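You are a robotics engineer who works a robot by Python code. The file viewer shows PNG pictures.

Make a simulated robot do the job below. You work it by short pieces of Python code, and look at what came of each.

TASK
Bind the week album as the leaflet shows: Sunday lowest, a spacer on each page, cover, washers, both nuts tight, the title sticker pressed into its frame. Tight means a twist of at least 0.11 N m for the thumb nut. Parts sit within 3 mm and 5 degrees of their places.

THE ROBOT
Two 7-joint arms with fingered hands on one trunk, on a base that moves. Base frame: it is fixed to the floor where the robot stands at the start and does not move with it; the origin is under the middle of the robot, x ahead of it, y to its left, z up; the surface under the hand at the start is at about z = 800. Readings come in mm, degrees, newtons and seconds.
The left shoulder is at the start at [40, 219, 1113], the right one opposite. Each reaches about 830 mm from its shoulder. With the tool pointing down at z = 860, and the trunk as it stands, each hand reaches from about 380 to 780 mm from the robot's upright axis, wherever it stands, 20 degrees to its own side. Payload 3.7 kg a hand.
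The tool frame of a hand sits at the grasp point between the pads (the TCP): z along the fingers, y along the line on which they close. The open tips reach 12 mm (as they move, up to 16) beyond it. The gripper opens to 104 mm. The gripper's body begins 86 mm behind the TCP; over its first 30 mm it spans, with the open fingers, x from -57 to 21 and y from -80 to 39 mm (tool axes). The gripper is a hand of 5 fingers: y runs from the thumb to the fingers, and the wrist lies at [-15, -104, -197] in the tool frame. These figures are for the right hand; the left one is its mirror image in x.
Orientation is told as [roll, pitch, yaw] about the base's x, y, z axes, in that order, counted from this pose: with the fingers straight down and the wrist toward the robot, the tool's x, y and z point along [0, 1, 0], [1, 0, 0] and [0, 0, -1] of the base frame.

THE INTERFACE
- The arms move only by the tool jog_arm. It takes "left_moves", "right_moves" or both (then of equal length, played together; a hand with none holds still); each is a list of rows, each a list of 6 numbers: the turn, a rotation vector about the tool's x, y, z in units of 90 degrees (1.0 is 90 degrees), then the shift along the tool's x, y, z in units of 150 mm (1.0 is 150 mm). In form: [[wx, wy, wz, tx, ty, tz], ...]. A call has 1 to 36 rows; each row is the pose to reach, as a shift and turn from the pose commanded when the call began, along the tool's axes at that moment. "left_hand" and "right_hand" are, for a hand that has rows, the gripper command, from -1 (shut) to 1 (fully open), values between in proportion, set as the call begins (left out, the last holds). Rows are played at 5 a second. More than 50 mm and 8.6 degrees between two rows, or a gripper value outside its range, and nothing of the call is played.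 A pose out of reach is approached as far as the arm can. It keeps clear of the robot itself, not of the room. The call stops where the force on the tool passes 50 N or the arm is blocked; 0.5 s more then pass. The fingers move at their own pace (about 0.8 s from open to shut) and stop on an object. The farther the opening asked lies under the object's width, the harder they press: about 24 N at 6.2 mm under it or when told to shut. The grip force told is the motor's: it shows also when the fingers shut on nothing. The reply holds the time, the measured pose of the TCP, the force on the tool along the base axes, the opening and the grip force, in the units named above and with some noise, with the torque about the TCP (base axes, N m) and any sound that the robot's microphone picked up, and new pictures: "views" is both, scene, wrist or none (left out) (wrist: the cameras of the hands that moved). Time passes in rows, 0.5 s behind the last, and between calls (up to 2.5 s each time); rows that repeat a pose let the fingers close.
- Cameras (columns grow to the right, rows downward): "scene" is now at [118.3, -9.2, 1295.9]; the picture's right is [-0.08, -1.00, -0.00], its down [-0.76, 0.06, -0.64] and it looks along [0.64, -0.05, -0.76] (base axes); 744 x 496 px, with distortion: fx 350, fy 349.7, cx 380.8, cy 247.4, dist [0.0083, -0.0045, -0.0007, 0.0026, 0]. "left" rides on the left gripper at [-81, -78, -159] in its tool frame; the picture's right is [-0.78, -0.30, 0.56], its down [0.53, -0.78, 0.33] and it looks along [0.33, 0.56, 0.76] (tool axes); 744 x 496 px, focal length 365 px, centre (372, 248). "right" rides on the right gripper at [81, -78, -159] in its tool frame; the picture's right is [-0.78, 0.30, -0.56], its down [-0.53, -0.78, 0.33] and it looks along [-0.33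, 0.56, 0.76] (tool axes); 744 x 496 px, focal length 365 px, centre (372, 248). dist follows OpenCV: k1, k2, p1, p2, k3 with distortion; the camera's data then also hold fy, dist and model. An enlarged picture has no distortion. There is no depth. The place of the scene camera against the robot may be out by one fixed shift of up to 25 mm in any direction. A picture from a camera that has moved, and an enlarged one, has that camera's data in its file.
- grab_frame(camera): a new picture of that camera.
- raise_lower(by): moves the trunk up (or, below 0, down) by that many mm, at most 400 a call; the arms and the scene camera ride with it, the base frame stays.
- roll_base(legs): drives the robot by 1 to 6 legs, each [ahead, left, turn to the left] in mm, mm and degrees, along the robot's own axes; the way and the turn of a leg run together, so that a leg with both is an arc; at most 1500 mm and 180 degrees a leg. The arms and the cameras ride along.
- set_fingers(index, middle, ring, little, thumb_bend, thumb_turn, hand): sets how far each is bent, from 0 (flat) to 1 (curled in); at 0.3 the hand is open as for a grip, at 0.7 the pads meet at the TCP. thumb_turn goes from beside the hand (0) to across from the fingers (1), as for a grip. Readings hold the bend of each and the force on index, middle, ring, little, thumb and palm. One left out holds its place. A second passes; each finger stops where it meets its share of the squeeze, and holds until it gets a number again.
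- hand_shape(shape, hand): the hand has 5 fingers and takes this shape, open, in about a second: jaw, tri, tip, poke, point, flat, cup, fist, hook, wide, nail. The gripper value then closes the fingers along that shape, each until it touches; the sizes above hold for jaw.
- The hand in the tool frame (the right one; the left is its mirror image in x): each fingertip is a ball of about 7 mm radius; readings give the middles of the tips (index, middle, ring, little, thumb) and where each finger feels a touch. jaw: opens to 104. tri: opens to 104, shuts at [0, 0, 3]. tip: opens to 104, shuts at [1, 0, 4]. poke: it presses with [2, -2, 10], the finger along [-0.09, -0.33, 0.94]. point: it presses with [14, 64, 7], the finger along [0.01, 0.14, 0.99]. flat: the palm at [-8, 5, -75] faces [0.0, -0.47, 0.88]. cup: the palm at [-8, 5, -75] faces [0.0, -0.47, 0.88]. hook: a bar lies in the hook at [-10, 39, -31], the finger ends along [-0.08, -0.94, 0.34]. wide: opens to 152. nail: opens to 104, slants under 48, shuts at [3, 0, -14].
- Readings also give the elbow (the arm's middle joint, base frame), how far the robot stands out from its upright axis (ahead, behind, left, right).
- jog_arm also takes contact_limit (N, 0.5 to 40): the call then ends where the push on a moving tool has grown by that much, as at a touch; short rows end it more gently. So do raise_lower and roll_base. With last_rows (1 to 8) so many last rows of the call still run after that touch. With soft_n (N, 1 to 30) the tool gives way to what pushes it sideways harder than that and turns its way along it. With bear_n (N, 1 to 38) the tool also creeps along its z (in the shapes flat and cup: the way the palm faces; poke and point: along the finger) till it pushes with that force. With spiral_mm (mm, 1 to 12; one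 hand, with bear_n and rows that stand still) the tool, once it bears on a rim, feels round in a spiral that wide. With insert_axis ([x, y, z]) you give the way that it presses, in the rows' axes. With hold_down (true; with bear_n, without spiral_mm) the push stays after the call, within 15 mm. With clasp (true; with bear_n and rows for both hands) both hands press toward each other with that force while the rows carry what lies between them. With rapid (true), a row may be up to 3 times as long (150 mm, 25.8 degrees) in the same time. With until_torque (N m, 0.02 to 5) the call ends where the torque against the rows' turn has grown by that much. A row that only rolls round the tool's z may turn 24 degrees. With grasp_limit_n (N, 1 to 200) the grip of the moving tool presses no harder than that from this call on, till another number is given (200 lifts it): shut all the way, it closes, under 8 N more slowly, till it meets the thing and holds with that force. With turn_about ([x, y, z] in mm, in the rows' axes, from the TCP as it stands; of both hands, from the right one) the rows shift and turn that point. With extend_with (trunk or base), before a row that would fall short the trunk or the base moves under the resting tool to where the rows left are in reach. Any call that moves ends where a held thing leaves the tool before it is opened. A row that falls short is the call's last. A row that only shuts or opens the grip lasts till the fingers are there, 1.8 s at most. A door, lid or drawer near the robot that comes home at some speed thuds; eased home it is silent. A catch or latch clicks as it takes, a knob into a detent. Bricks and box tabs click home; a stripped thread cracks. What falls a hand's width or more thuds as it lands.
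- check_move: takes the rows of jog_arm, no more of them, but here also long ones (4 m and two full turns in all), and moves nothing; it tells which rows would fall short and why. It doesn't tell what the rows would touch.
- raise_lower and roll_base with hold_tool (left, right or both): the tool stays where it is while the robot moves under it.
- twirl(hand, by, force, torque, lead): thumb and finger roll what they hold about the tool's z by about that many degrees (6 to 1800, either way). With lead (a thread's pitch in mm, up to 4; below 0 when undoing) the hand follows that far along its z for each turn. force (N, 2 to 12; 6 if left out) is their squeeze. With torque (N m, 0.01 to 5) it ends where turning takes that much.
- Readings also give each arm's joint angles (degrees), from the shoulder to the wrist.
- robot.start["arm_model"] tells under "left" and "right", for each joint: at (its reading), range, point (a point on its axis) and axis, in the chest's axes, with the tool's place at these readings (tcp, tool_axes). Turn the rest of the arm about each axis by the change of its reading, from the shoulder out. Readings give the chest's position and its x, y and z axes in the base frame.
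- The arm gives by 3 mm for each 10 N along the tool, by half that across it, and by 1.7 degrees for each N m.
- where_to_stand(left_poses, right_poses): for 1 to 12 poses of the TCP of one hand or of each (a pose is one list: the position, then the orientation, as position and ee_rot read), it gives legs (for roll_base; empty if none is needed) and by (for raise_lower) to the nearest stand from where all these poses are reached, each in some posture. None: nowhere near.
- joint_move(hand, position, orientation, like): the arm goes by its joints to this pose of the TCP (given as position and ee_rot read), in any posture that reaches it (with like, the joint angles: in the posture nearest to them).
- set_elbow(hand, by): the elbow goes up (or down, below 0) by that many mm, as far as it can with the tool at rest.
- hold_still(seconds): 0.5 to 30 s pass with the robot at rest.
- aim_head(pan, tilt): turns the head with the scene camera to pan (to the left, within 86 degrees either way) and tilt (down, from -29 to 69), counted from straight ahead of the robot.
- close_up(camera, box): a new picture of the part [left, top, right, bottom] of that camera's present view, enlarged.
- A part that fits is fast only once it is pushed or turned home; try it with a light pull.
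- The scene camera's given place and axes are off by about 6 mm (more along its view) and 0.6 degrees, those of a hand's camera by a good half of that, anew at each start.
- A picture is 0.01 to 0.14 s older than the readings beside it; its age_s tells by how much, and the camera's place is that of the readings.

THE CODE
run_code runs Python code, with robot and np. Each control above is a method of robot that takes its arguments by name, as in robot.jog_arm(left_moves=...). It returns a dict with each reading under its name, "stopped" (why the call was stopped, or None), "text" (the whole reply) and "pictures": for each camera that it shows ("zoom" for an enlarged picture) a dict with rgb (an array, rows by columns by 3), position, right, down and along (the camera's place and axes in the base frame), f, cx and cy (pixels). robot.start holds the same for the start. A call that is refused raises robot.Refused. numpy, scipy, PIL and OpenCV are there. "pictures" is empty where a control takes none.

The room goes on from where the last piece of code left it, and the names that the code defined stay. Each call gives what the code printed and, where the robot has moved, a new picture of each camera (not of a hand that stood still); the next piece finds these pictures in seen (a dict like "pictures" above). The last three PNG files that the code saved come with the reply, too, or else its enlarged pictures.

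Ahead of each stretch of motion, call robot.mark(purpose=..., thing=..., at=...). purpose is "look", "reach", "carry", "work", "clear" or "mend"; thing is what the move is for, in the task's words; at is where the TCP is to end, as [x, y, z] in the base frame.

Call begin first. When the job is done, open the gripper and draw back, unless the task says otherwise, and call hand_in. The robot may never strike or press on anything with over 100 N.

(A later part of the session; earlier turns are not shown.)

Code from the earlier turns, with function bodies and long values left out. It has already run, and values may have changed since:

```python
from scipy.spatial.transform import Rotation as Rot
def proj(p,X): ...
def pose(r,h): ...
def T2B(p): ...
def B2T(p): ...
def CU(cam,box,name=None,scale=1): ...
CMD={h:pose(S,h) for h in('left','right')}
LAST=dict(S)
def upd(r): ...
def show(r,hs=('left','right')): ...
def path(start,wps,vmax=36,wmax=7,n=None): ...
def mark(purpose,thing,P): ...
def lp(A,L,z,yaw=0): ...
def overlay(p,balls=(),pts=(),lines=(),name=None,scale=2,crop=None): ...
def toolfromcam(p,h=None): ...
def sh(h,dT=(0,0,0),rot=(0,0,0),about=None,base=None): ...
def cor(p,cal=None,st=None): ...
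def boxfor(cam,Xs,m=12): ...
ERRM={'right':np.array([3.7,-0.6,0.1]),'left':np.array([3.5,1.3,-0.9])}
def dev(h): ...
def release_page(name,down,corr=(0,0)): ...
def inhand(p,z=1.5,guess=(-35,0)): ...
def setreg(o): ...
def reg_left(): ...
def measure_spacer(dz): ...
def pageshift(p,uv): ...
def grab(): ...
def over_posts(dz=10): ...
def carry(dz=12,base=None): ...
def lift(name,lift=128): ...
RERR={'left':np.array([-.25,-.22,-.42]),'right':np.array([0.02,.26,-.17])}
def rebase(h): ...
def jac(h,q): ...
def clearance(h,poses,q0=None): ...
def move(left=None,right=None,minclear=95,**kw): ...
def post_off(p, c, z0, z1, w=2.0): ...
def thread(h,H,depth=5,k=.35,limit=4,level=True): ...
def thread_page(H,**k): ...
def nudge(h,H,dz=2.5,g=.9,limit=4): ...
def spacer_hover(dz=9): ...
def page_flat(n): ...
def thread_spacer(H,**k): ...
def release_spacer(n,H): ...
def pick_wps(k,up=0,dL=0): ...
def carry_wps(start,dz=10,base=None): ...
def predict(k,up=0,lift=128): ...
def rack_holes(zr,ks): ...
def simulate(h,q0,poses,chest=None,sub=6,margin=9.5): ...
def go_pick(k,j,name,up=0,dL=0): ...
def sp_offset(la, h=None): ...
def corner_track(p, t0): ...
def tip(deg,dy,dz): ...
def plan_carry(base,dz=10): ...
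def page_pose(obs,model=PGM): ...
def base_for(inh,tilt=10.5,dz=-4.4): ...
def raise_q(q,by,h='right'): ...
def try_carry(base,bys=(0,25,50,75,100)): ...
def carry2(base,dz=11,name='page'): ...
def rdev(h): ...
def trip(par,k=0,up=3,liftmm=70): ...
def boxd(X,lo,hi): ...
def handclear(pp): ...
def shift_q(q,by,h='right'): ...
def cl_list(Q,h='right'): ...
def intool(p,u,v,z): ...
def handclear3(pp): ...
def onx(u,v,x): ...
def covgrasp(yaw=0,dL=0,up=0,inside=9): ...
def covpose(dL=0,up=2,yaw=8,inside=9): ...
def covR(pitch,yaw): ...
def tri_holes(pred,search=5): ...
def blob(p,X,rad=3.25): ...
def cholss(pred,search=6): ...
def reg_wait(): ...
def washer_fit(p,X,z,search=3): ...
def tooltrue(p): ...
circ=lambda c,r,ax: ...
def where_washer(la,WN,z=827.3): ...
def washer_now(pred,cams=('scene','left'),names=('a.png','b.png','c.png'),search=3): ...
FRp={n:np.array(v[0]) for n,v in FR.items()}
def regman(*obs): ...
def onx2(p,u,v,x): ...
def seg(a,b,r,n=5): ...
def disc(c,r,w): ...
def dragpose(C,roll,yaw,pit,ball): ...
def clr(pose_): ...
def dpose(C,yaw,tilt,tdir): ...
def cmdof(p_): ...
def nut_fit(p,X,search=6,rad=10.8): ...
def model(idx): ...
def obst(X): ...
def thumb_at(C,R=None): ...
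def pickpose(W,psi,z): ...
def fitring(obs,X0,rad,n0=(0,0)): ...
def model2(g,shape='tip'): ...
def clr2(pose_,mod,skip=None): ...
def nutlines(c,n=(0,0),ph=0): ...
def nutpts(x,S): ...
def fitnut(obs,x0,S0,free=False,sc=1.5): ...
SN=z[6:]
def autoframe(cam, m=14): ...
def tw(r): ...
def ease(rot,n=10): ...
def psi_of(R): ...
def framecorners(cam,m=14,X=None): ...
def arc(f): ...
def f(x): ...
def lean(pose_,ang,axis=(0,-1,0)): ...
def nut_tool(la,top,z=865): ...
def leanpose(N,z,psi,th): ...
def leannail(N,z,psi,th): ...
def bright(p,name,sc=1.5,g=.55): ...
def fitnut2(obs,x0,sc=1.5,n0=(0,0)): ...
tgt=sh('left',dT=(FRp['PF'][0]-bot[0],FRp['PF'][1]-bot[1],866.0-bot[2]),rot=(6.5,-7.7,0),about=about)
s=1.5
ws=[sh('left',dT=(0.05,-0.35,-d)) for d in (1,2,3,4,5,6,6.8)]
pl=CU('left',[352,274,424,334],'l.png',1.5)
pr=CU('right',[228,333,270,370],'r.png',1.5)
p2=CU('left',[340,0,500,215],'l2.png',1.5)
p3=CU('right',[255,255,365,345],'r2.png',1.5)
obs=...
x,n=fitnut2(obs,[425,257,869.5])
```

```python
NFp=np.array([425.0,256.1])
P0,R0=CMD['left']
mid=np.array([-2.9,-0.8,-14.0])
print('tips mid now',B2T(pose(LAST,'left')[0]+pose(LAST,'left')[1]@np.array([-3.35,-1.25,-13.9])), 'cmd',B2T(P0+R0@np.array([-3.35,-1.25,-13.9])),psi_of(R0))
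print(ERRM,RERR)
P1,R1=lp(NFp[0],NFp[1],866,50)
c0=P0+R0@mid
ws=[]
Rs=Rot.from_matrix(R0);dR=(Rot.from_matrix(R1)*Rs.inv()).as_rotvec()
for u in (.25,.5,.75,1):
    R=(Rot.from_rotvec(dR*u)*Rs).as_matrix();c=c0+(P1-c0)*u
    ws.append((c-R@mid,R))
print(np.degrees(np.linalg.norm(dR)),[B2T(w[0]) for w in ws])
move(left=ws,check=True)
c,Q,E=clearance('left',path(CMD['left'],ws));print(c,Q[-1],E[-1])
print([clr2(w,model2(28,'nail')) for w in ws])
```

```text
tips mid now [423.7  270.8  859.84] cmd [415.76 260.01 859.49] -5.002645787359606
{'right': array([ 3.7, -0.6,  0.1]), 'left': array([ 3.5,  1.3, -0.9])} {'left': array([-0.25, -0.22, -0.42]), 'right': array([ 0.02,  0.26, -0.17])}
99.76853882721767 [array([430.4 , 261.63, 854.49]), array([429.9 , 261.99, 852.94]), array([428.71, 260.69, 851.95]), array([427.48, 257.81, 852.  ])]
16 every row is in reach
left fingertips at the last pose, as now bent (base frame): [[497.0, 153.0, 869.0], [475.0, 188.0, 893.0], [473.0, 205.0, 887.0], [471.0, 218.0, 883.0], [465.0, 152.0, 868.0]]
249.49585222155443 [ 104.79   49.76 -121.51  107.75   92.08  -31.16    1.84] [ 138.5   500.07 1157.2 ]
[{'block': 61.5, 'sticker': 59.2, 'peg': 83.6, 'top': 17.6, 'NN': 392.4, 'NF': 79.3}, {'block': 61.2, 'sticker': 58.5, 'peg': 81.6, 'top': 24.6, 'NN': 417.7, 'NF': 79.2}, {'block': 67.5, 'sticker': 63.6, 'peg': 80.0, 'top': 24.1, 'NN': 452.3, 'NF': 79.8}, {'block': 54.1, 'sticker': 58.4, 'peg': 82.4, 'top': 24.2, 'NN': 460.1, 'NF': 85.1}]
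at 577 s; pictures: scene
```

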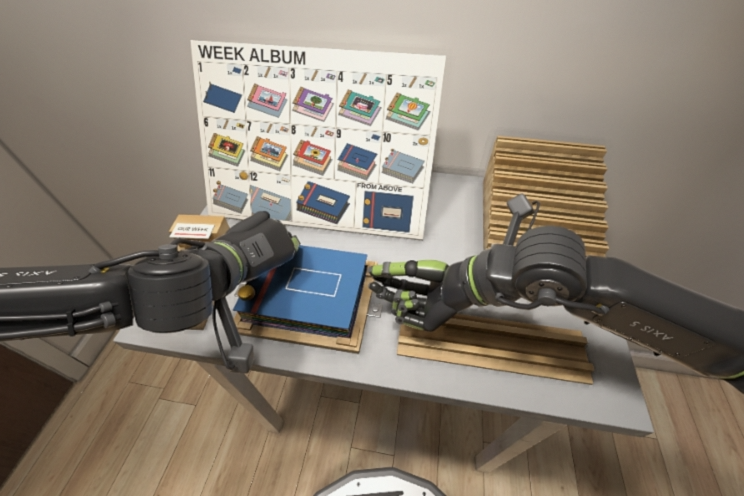

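```python
import types,builtins
used=set()
def names(co):
    import dis
    out={i.argval for i in dis.get_instructions(co) if i.opname in('LOAD_GLOBAL',)}
    for k in co.co_consts:
        if isinstance(k,types.CodeType): out|=names(k)
    return out
U={}
for k_,v_ in list(globals().items()):
    if isinstance(v_,types.FunctionType) and v_.__globals__ is globals():
        for nm in names(v_.__code__):
            if nm in globals() and not isinstance(globals()[nm],(types.FunctionType,types.ModuleType,type)): U.setdefault(nm,[]).append(k_)
print(U)
```

```text
{'robot': ['cu', 'mark', 'seen_full', 'go_pick', 'carry', 'over_posts', '_move', 'carry2', 'carry3'], 'R0': ['rpy2R', 'R2rpy'], 'ST': ['cor', 'bundle', 'register', 'setreg', 'regman'], 'CAL': ['cor', 'bundle', 'upd'], 'OBS': ['bundle', 'add', 'rep'], 'SP': ['bundle', 'register', 'setreg', 'regman'], 'PT': ['bundle', 'rep', 'register', 'holes', 'reg_left', 'reg_scene', 'rack_holes', 'reg_wait'], 'RT': ['T2B', 'B2T', 'TP', 'spose', 'base_for'], 'AM': ['fk', 'ik', 'simulate'], 'S': ['ik'], 'LAST': ['upd', 'dev', 'simulate', 'clearance', 'predict', 'plan_carry', 'page_pose', 'try_carry', 'carry2', 'rdev', 'cl_list', 'carry3', 'where_washer'], 'CMD': ['show', 'move', 'sh', 'sht', 'go_pick', 'grab_lift', 'dev', 'carry', 'release_page', 'release_spacer', 'lift', 'grab', 'rebase', '_move', 'pick_wps', 'predict', 'plan_carry', 'try_carry', 'carry2', 'rdev', 'trip', 'carry3'], 'DOWN': ['lp'], 'MOUNT': ['toolfromcam'], 'OFF': ['V', 'align'], 'TILT': ['hover'], 'PM': ['hover', 'align', 'measure_spacer', 'release_spacer', 'nudge', 'base_for'], 'LM': ['register', 'holes'], 'PF': ['holes', 'align', 'fit_spacer', 'look3', 'over_posts', 'thread_page', 'carry2', 'carry3', 'washer_now'], 'PN': ['holes', 'align', 'fit_spacer', 'look3',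 'over_posts', 'thread_page', 'carry2', 'carry3', 'washer_now'], 'LM2': ['reg_left'], 'FRp': ['f', 'regman', 'autoframe', 'framecorners'], 'MP': ['sholes', 'fit_spacer'], 'PY': ['fit_spacer', 'base_for'], 'GR': ['pagegrasp'], 'ERRM': ['dev', 'rebase', 'base_for', 'covgrasp', 'cmdof'], 'TH1': ['carry', 'carry_wps'], 'WAIT': ['carry', 'carry2', 'carry3'], 'ZT': ['thread'], 'SP_OK': ['spacer_hover'], 'IH0': ['spacer_hover'], 'KP': ['pageshift', 'corner_track'], 'Mr': ['pageshift', 'corner_track'], 'nrm': ['over_posts', 'thread_page', 'carry2', 'carry3', 'tri_holes', 'cholss'], 'RERR': ['rebase', 'base_for', 'rdev'], 'piv': ['tip', 'arc'], 'base': ['trip'], 'HP': ['handclear', 'handclear3'], 'Pc': ['onx'], 'Rc': ['onx'], 'h2': ['onx'], 'Pt': ['onx2'], 'Rt': ['onx2'], 'NN': ['obst', 'clr2'], 'ub': ['obst'], 'NF': ['obst', 'clr2'], 'o_b': ['obst'], 'vb': ['obst'], 'TRd': ['clr'], 'TC': ['clr'], 'TB': ['model', 'thumb_at', 'model2'], 'Rd': ['thumb_at'], 'tb': ['ease'], 's': ['arc'], 'ib': ['arc'], 'ib0': ['arc'], 'SN': ['fitnut2']}
at 577 s; pictures: none, as the robot has not moved
```

```python
R0=np.array([[0,1,0],[1,0,0],[0,0,-1]],float).T
CMD['left']=pose(LAST,'left');rebase('left')
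Pa,Ra=CMD['left'];Pm,Rm=pose(LAST,'left')
print(Ra, B2T(Pa), psi_of(Ra))
print('tips mid now',B2T(Pm+Rm@np.array([-3.35,-1.25,-13.9])),'nut top in tool',Rm.T@(T2B(x[:3])-Pm),'right dev',B2T(pose(LAST,'right')[0]-CMD['right'][0]),np.degrees(Rot.from_matrix(pose(LAST,'right')[1]@CMD['right'][1].T).magnitude()))
print('R0 in last tgt', B2T(tgt[0]), np.degrees(Rot.from_matrix(Rm@tgt[1].T).as_rotvec()))
```

```text
[[ 0.6   0.52  0.61]
 [ 0.37 -0.86  0.36]
 [ 0.71  0.01 -0.71]] [429.68 259.82 856.  ] 44.81979156383359
tips mid now [423.52 253.56 862.54] nut top in tool [  3.15  -1.53 -16.85] right dev [4.79 0.72 2.63] 0.7966697535694258
R0 in last tgt [432.45 259.54 864.57] [ 0.02  0.06 -0.53]
at 577 s; pictures: none, as the robot has not moved
```

```python
CMD['left']=(tgt[0]+T2B([0.05,-0.35,-6.3]),tgt[1])
Pa,Ra=CMD['left'];mid=np.array([-2.9,-0.8,-14.0])
c0=Pa+Ra@mid;print(B2T(c0))
_,R1=lp(0,0,0,50)
Rs=Rot.from_matrix(Ra);dR=(Rot.from_matrix(R1)*Rs.inv()).as_rotvec();ws=[]
for u in np.r_[0,0,np.array([.3,1,2,3,4,5,6,6.7,7])/7]:
    R_=(Rot.from_rotvec(dR*u)*Rs).as_matrix();ws.append((c0+T2B([0,0,1.5*u])-R_@mid,R_))
print(np.degrees(np.linalg.norm(dR)),B2T(ws[-1][0]))
c,Q,E=clearance('left',ws);print(c,Q[-1],E[-1]);move(left=ws,raw=True,check=True)
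print(clr2(ws[-1],model2(28,'nail')))
```

```text
[423.39 251.4  866.1 ]
45.28205909655546 [425.87 253.11 853.6 ]
228.71964879503372 [  89.9    53.22 -101.46  108.5    84.43  -42.17    2.87] [ 128.37  509.03 1107.33]
11 every row is in reach
left fingertips at the last pose, as now bent (base frame): [[482.0, 132.0, 865.0], [480.0, 154.0, 908.0], [493.0, 165.0, 915.0], [502.0, 173.0, 921.0], [463.0, 158.0, 867.0]]
{'block': 59.1, 'sticker': 63.1, 'peg': 85.1, 'top': 25.8, 'NN': 456.4, 'NF': 90.1}
at 577 s; pictures: scene
```

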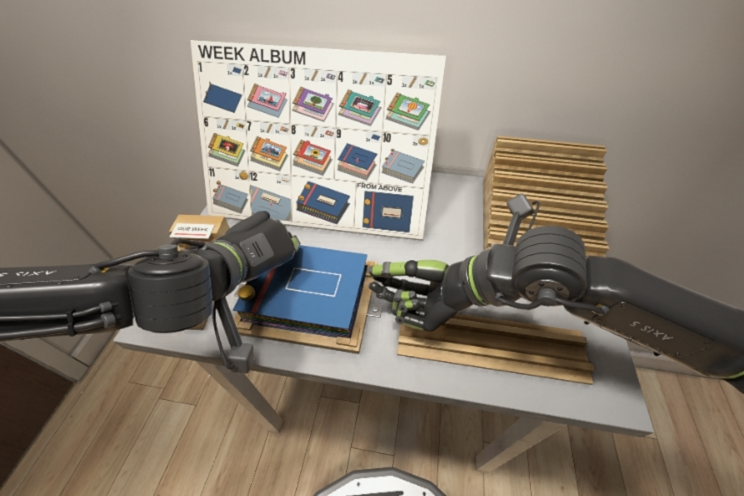

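```python
mark('reach','thumb nut',ws[-1][0])
r=move(left=ws,raw=True,lg=32,contact_limit=3)
pl=CU('left',[330,250,450,380],'l.png',1.5);pr=CU('right',[215,310,290,385],'r.png',1.5)
p3=CU('right',[255,255,365,345]);print(pl['rgb'].shape)
```

```text
t 580.5 stopped None chest [1.2, 1.4, 1111.7]
left T [427.87 256.33 852.1 ] err [ 1.99  3.22 -1.5 ] [ 0.09 -0.21 -0.5 ] F [ 0.14 -0.58  0.1 ] M [0.02 0.01 0.03] gap 32.6 gf 0.0 [0.0, 0.0, 0.1, 0.1, 0.0, 0.1]
   q [90.8, 53.8, -102.5, 108.3, 85.9, -41.4, 0.9] elb [ 124.  506. 1109.] tips [[-2.1, 23.1, -13.8], [6.9, -4.8, -46.7], [24.9, -6.8, -54.0], [36.9, -9.2, -62.5], [-1.9, -24.8, -14.3]]
(496, 744, 3)
at 580 s; pictures: scene, left, l.png, r.png
```

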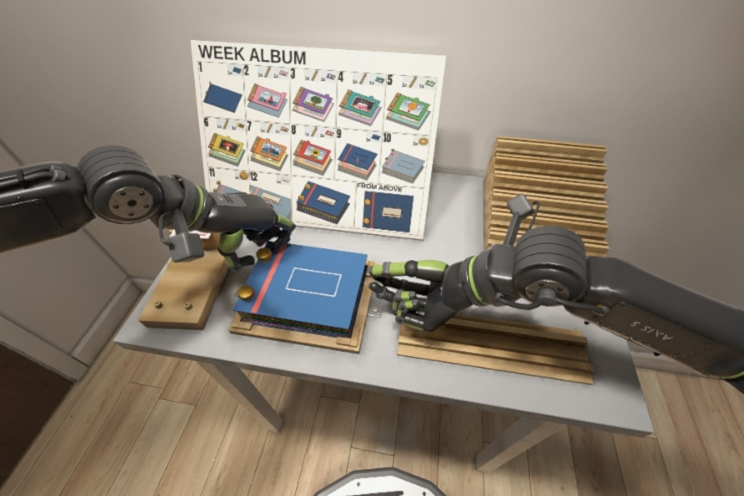

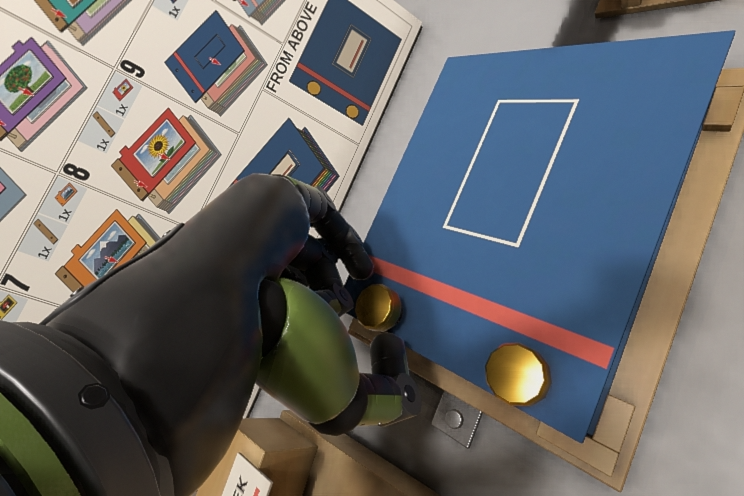

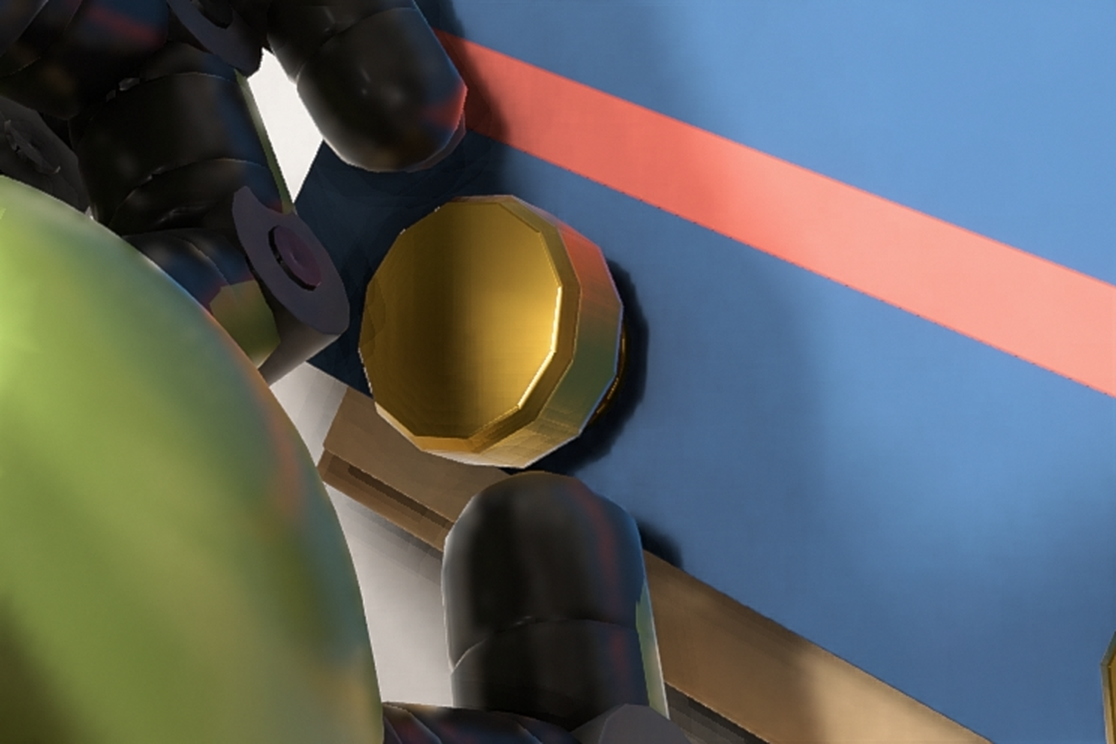

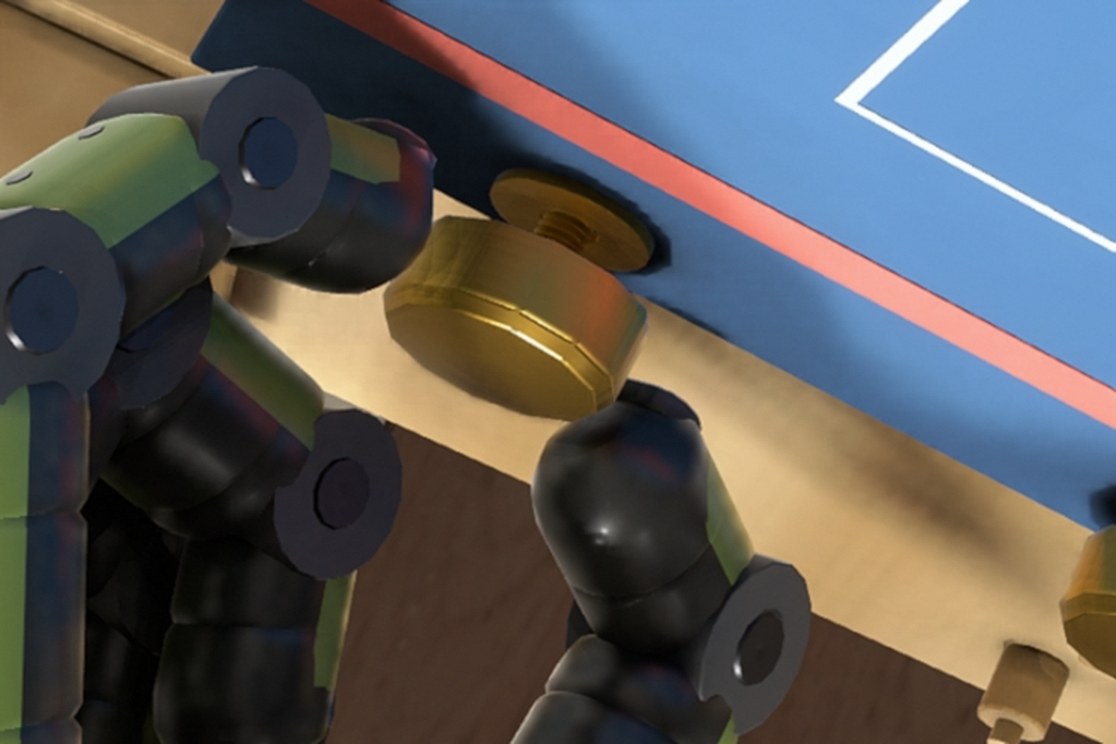

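```python
pf,Cf=autoframe('left');pg,Cg=autoframe('right')
obs=[(pl,[[(449,202),(498,205),(543,236),(561,290),(553,352),(521,407),(467,438),(415,435),(378,398),(364,345),(371,285),(402,232)],[(560,238),(579,292),(570,358),(536,420),(480,452)],[(598,245),(623,305),(617,372),(580,436),(526,466)]]),
(pr,[[(386,322),(410,305),(460,308),(520,336),(573,375),(596,403),(580,417),(530,412),(465,388),(410,350)],[(412,285),(470,290),(535,318),(590,358),(612,390)],[(440,217),(497,222),(560,248),(620,285),(646,315)]])]
x,n=fitnut2(obs,[425,256,869.5])
Pt_,Rt_=toolfromcam(pl)
print('tool',B2T(Pt_),'nut top in tool',Rt_.T@(T2B(x[:3])-Pt_))
```

```text
left reg [ 0.32  0.83  1.59  0.13 -0.03  0.04] [0.6 0.8 0.8 0.6]
right reg [ 0.21  2.75 -3.52  0.47 -0.14  0.14] [2.5 2.7 3.6 3.7]
nut [425.09 256.3  869.03   0.01   0.02  34.9 ] tilt deg [0.5 1.2] bottom [425.   256.08 858.53] rms 0.28
tool [425.65 257.91 853.25] nut top in tool [ -1.59   0.64 -15.78]
at 580 s; pictures: 1558_zoom.png, 1560_zoom.png
```

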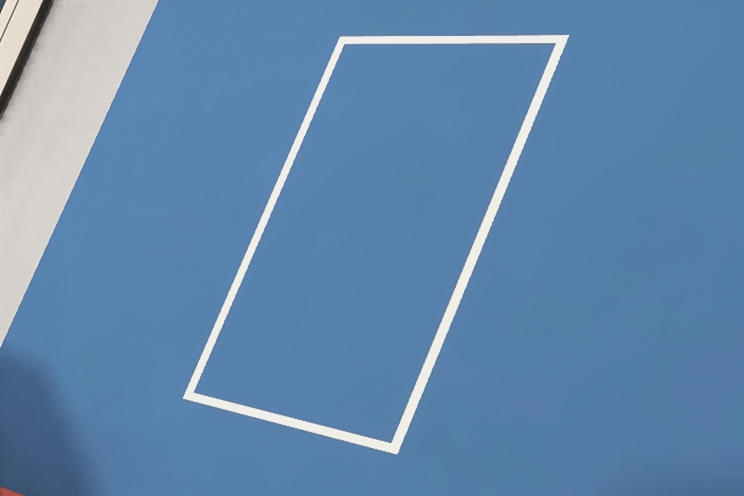

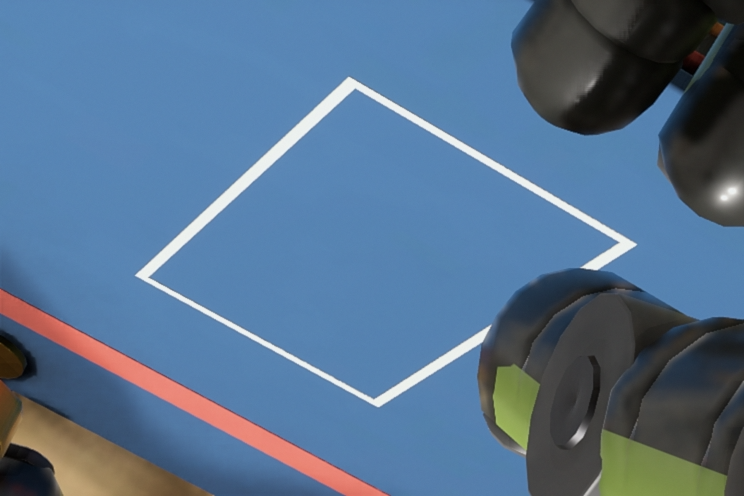

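```python
def in_tool(p_,Xt):
    q=cor(p_);q0=cor(p_,st={})
    M=lambda q:np.array([q['right'],q['down'],q['along']]).T
    X0=q0['position']+M(q0)@(M(q).T@(T2B(Xt)-q['position']))
    Pt_,Rt_=toolfromcam(p_);return Rt_.T@(X0-Pt_)
def from_tool(p_,v):
    q=cor(p_);q0=cor(p_,st={})
    M=lambda q:np.array([q['right'],q['down'],q['along']]).T
    Pt_,Rt_=toolfromcam(p_);X0=Pt_+Rt_@np.array(v,float)
    return q['position']+M(q)@(M(q0).T@(X0-q0['position']))
regman((p3,'fTL',314/s,538/s),(p3,'fTR',609/s,263/s),(p3,'fBR',1007/s,495/s),(p3,'fBL',649/s,720/s))
regman((pg,'fTL',135,275),(pg,'fTR',349,77),(pg,'fBR',637,244),(pg,'fBL',378,407))
x,n=fitnut2(obs,[425,256,869.5])
print(in_tool(pl,x[:3]))
tips=[from_tool(pl,LAST['left_fingertips'][i]) for i in(0,4)];print(B2T(np.array(tips)))
overlay(pl,balls=[(t_,7) for t_ in tips],name='l.png',scale=1.5);overlay(pr,balls=[(t_,7) for t_ in tips],name='r.png',scale=1.5);
```

```text
right reg [-1.05  0.88 -0.26  0.05 -0.07 -0.19] [0.5 0.5 0.3 0.6]
right reg [-1.26  0.71 -0.   -0.   -0.02 -0.17] [0.1 0.2 0.1 0.3]
nut [424.76 256.27 869.29  -0.     0.01   6.66] tilt deg [-0.3  0.7] bottom [424.81 256.14 858.8 ] rms 0.16
[ -2.43  -0.11 -17.57]
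[[442.65 241.44 865.62]
 [406.34 272.69 865.93]]
at 580 s; pictures: l.png, r.png
```

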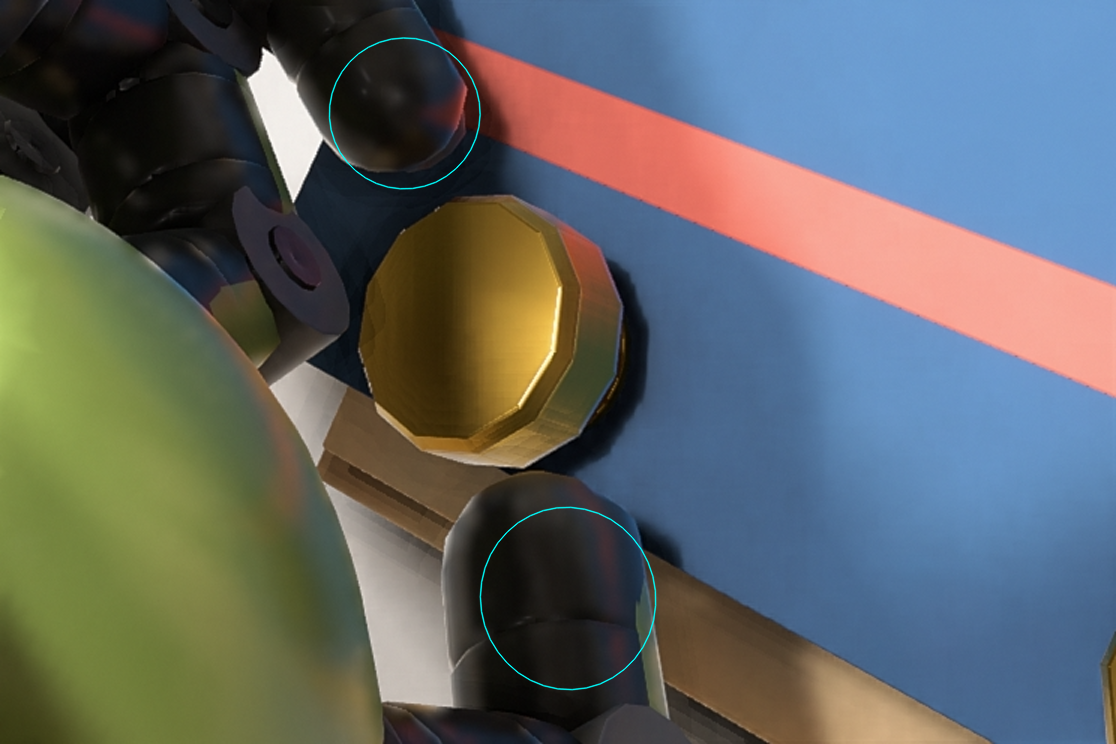

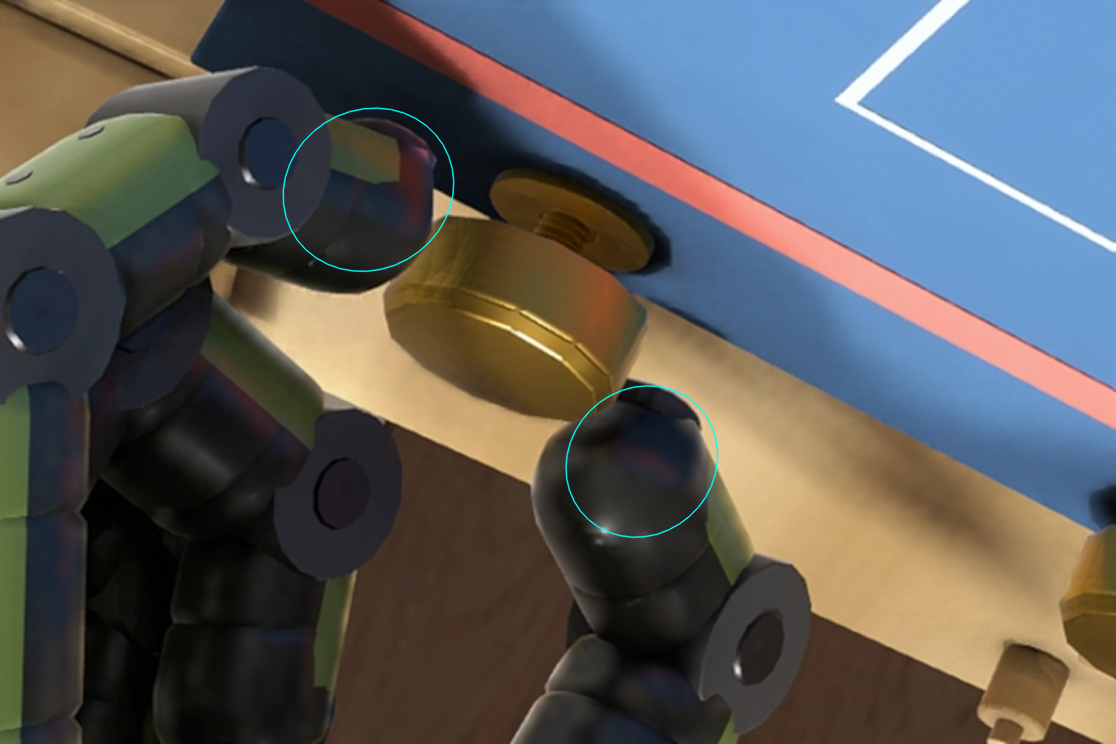

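```python
mark('work','thumb nut',CMD['left'][0]-[0,0,2])
r=upd(robot.twirl(hand='left',by=720,force=6,lead=0.8));print(r['text'][:900]);show(r,['left'])
pl=CU('left',[330,250,450,380],'l.png',1.5);pr=CU('right',[215,310,290,385],'r.png',1.5)
```

```text
clock: 630.7
left_position: [476.1, 146.7, 851.4]
left_ee_rot: [0.3, -0.1, -54.2]
left_force: [-0.2, -1.3, 0.2]
left_mean force: [-0.25, 0.12, 0.79]
left_moment: [-0.01, 0.03, 0.05]
left_finger_gap: 25.5
left_gripper_force: 0.0
left_shape: nail
left_bend: [0.71, 0.95, 0.97, 0.98, 0.5, 1.0]
left_finger forces: [0.0, 0.0, 0.1, 0.0, 0.1, 0.1]
left_fingertips: [[-2.7, 20.2, -13.8], [8.1, -2.8, -51.0], [25.5, -6.9, -57.9], [35.8, -8.4, -63.6], [-3.2, -20.4, -15.0]]
left_joint angles: [90.6, 53.9, -102.5, 108.4, 85.6, -41.3, 1.0]
left_elbow: [240.7, 464.8, 1107.6]
right_position: [402.1, -27.1, 885.2]
right_ee_rot: [28.3, 84.3, -82.0]
right_force: [0.3, 0.0, 0.0]
right_mean force: [0.09, -0.05, -0.01]
right_moment: [-0.04, -0.01, 0.01]
right_finger_gap: 11.7
right_gripper_force: 0.0
right_shape: tri
right_bend: [0.66, 0.66, 0.95, 0.96, 0.65, 1.0]
right_finger forces: [0.1, 0.0, 0.0, 0.0, 0.0, 
t 630.7 stopped None chest [1.1, 1.4, 1111.7]
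left T [427.81 255.28 851.4 ] err [ 1.94  2.18 -2.2 ] [ 0.16 -0.27 -0.5 ] F [ 0.11 -1.31  0.2 ] M [-0.02  0.03  0.05] gap 25.5 gf 0.0 [0.0, 0.0, 0.1, 0.0, 0.1, 0.1]
   q [90.6, 53.9, -102.5, 108.4, 85.6, -41.3, 1.0] elb [ 124.  509. 1108.] tips [[-2.7, 20.2, -13.8], [8.1, -2.8, -51.0], [25.5, -6.9, -57.9], [35.8, -8.4, -63.6], [-3.2, -20.4, -15.0]]
at 631 s; pictures: scene, left, l.png, r.png
```

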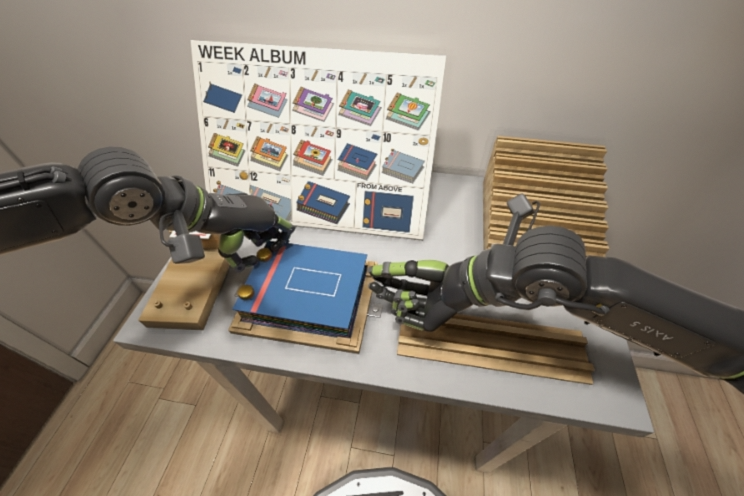

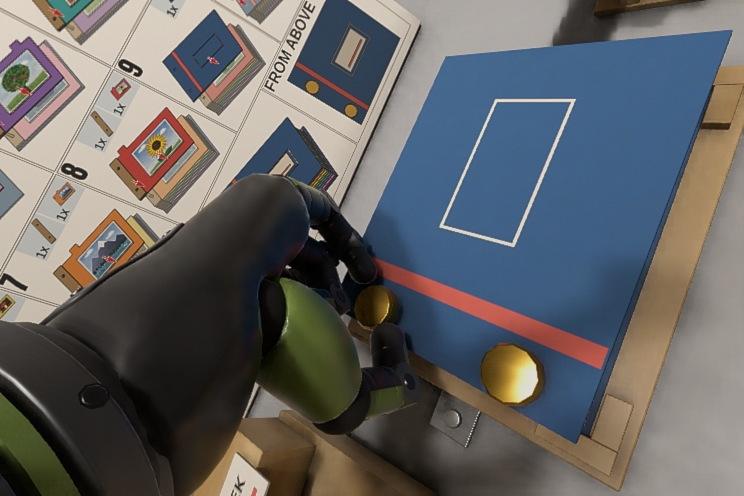

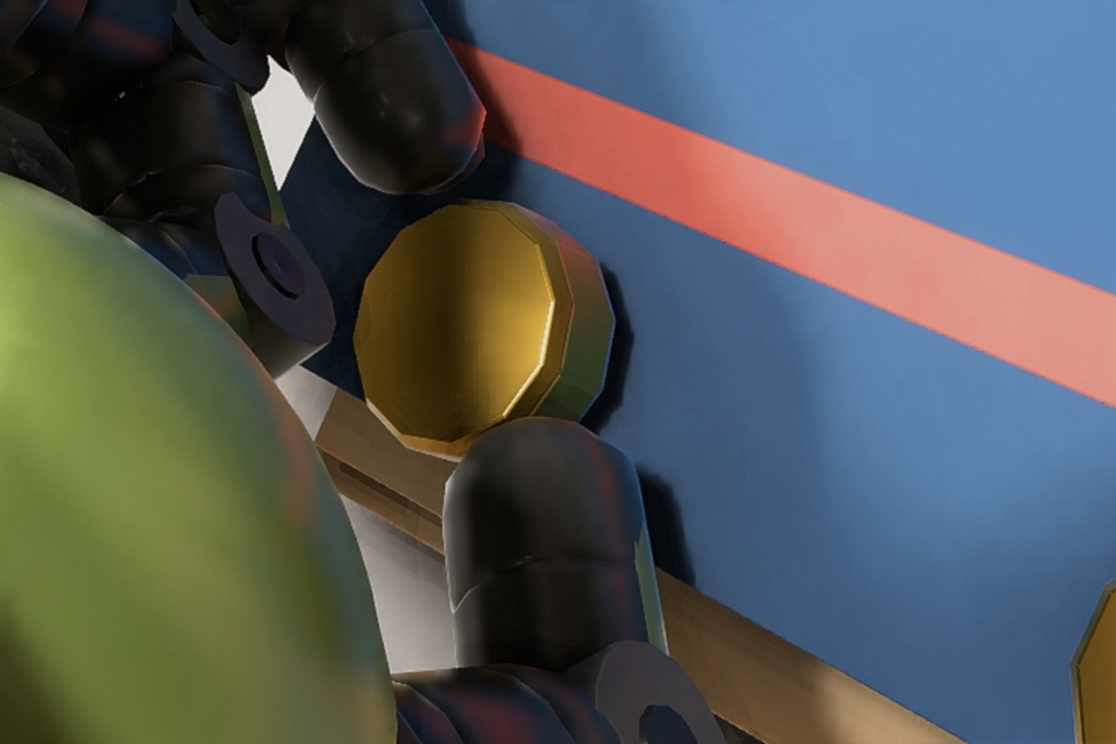

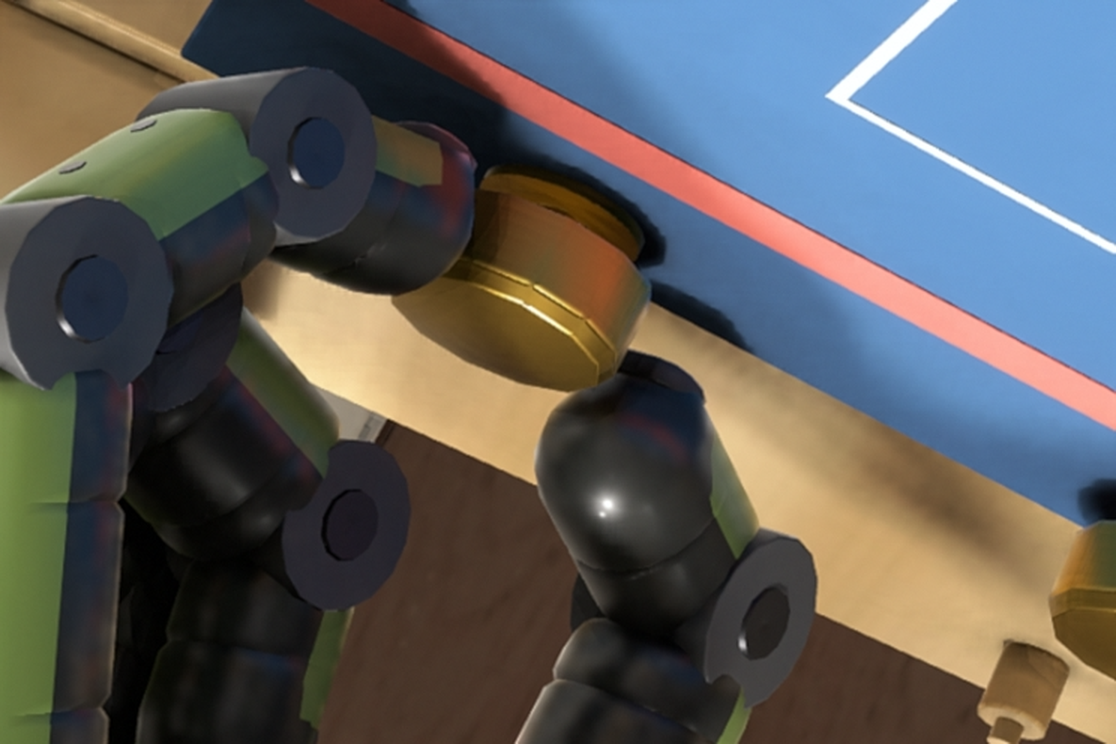

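```python
print(r['text'][-700:])
pf,Cf=autoframe('left');pg=CU('right',boxfor('right',[T2B(FRp[k]) for k in ['fTL','fTR','fBR','fBL']],14),'r2.png',1.5)
```

```text
_gap: 11.7
right_gripper_force: 0.0
right_shape: tri
right_bend: [0.66, 0.66, 0.95, 0.96, 0.65, 1.0]
right_finger forces: [0.1, 0.0, 0.0, 0.0, 0.0, 0.0]
right_fingertips: [[8.9, 12.3, 4.2], [-9.3, 12.5, 4.4], [-24.7, -6.3, -54.9], [-35.7, -7.8, -61.8], [-0.1, -13.9, 2.7]]
right_joint angles: [37.2, 49.4, -52.7, 129.6, -117.5, 55.9, -5.9]
right_elbow: [181.2, -448.6, 945.5]
trunk travel left (down, up): [-349.0, 123.0]
robot x, y, heading: [2.8, -2.2, -0.0]
stands out: [539.0, 375.0, 535.0, 524.0]
chest position: [1.1, 1.4, 1111.7]
chest axes: [[1.0, -0.0001, -0.0014], [0.0001, 1.0, -0.0002], [0.0014, 0.0002, 1.0]]
head pan, tilt: [-4.4, 49.8]
stops so far: 1
fingers rolled: 718.0
strokes: 24
left reg [ 0.26  1.6   0.27  0.1  -0.08 -0.23] [0.5 1.2 1.  0.6]
at 631 s; pictures: r2.png
```

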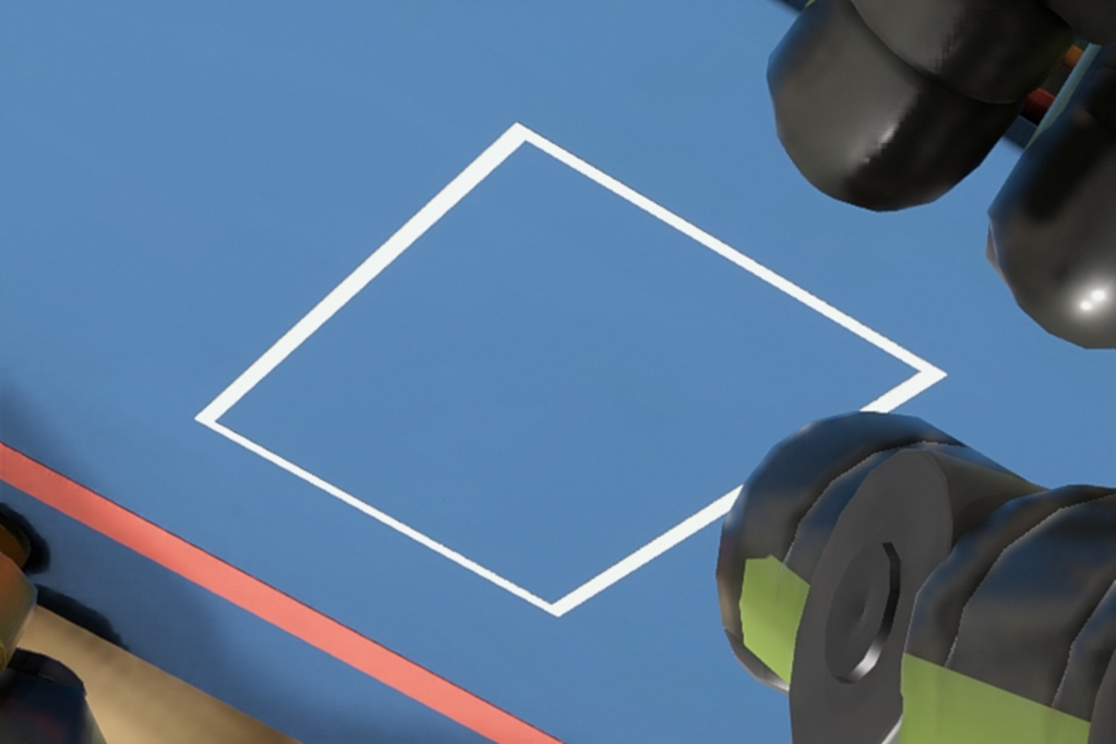

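```python
regman((pg,'fTL',194/s,418/s),(pg,'fTR',517/s,122/s),(pg,'fBR',947/s,374/s),(pg,'fBL',558/s,617/s))
obs=[(pl,[[(449,206),(497,209),(537,244),(554,300),(542,365),(504,418),(452,442),(402,435),(368,395),(357,335),(368,275),(402,229)],[(553,240),(572,300),(562,370),(525,425)],[(598,260),(615,318),(606,378)]]),
(pr,[[(440,275),(520,306),(580,345),(600,378),(560,390),(490,370),(420,330)],[(463,259),(528,285),(585,320),(615,355)],[(490,190),(550,212),(612,247),(648,280)]])]
x,n=fitnut2(obs,[425,256,867.5]);print(in_tool(pl,x[:3]))
```

```text
right reg [-1.38  0.61 -0.21  0.    0.1  -0.37] [0.1 0.5 0.2 0.3]
nut [424.78 256.17 866.88  -0.     0.01  32.13] tilt deg [-0.1  0.4] bottom [424.8  256.1  856.38] rms 0.12
[ -1.13   0.59 -16.42]
at 631 s; pictures: none, as the robot has not moved
```

```python
CMD['left']=(CMD['left'][0]-[0,0,1.6],CMD['left'][1])
Pa,Ra=CMD['left']
w=(Pa+Ra@np.array([0.7,0.5,1.5]),Ra)
mark('work','thumb nut',w[0]-[0,0,2])
r=move(left=[w],raw=True,quiet=True)
r=upd(robot.twirl(hand='left',by=720,force=6,lead=1.0));print(r['text'][-160:]);show(r,['left'])
pl=CU('left',[330,250,450,380],'l.png',1.5);pr=CU('right',[215,310,290,385],'r.png',1.5)
pf,Cf=autoframe('left');pg=CU('right',boxfor('right',[T2B(FRp[k]) for k in ['fTL','fTR','fBR','fBL']],14),'r2.png',1.5)
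```

```text
8], [0.0, 1.0, 0.0001], [0.0018, -0.0001, 1.0]]
head pan, tilt: [-4.4, 49.8]
stops so far: 1
fingers rolled: 546.0
strokes: 16
stopped: the grip shut on nothing
t 688.2 stopped the grip shut on nothing chest [1.1, 0.2, 1110.6]
left T [419.9  262.83 858.8 ] err [-6.8   9.51  8.3 ] [ -0.46  -0.88 -74.19] F [ 0.7  -0.34 -0.4 ] M [0. 0. 0.] gap 0.0 gf 9.1 [0.0, 0.1, 0.0, 0.1, 0.0, 0.1]
   q [79.4, 37.2, -82.4, 75.5, 119.0, -88.6, -91.2] elb [ 200.  455. 1064.] tips [[-5.2, 3.1, -13.3], [7.7, -1.6, -58.0], [25.0, -6.0, -65.2], [37.5, -5.7, -69.7], [-2.1, -8.1, -15.0]]
left reg [ 4.31 -0.43  8.03  0.66 -0.98 -0.08] [4.2 2.4 2.3 3.6]
at 688 s; pictures: scene, left, l.png, r.png, r2.png
```

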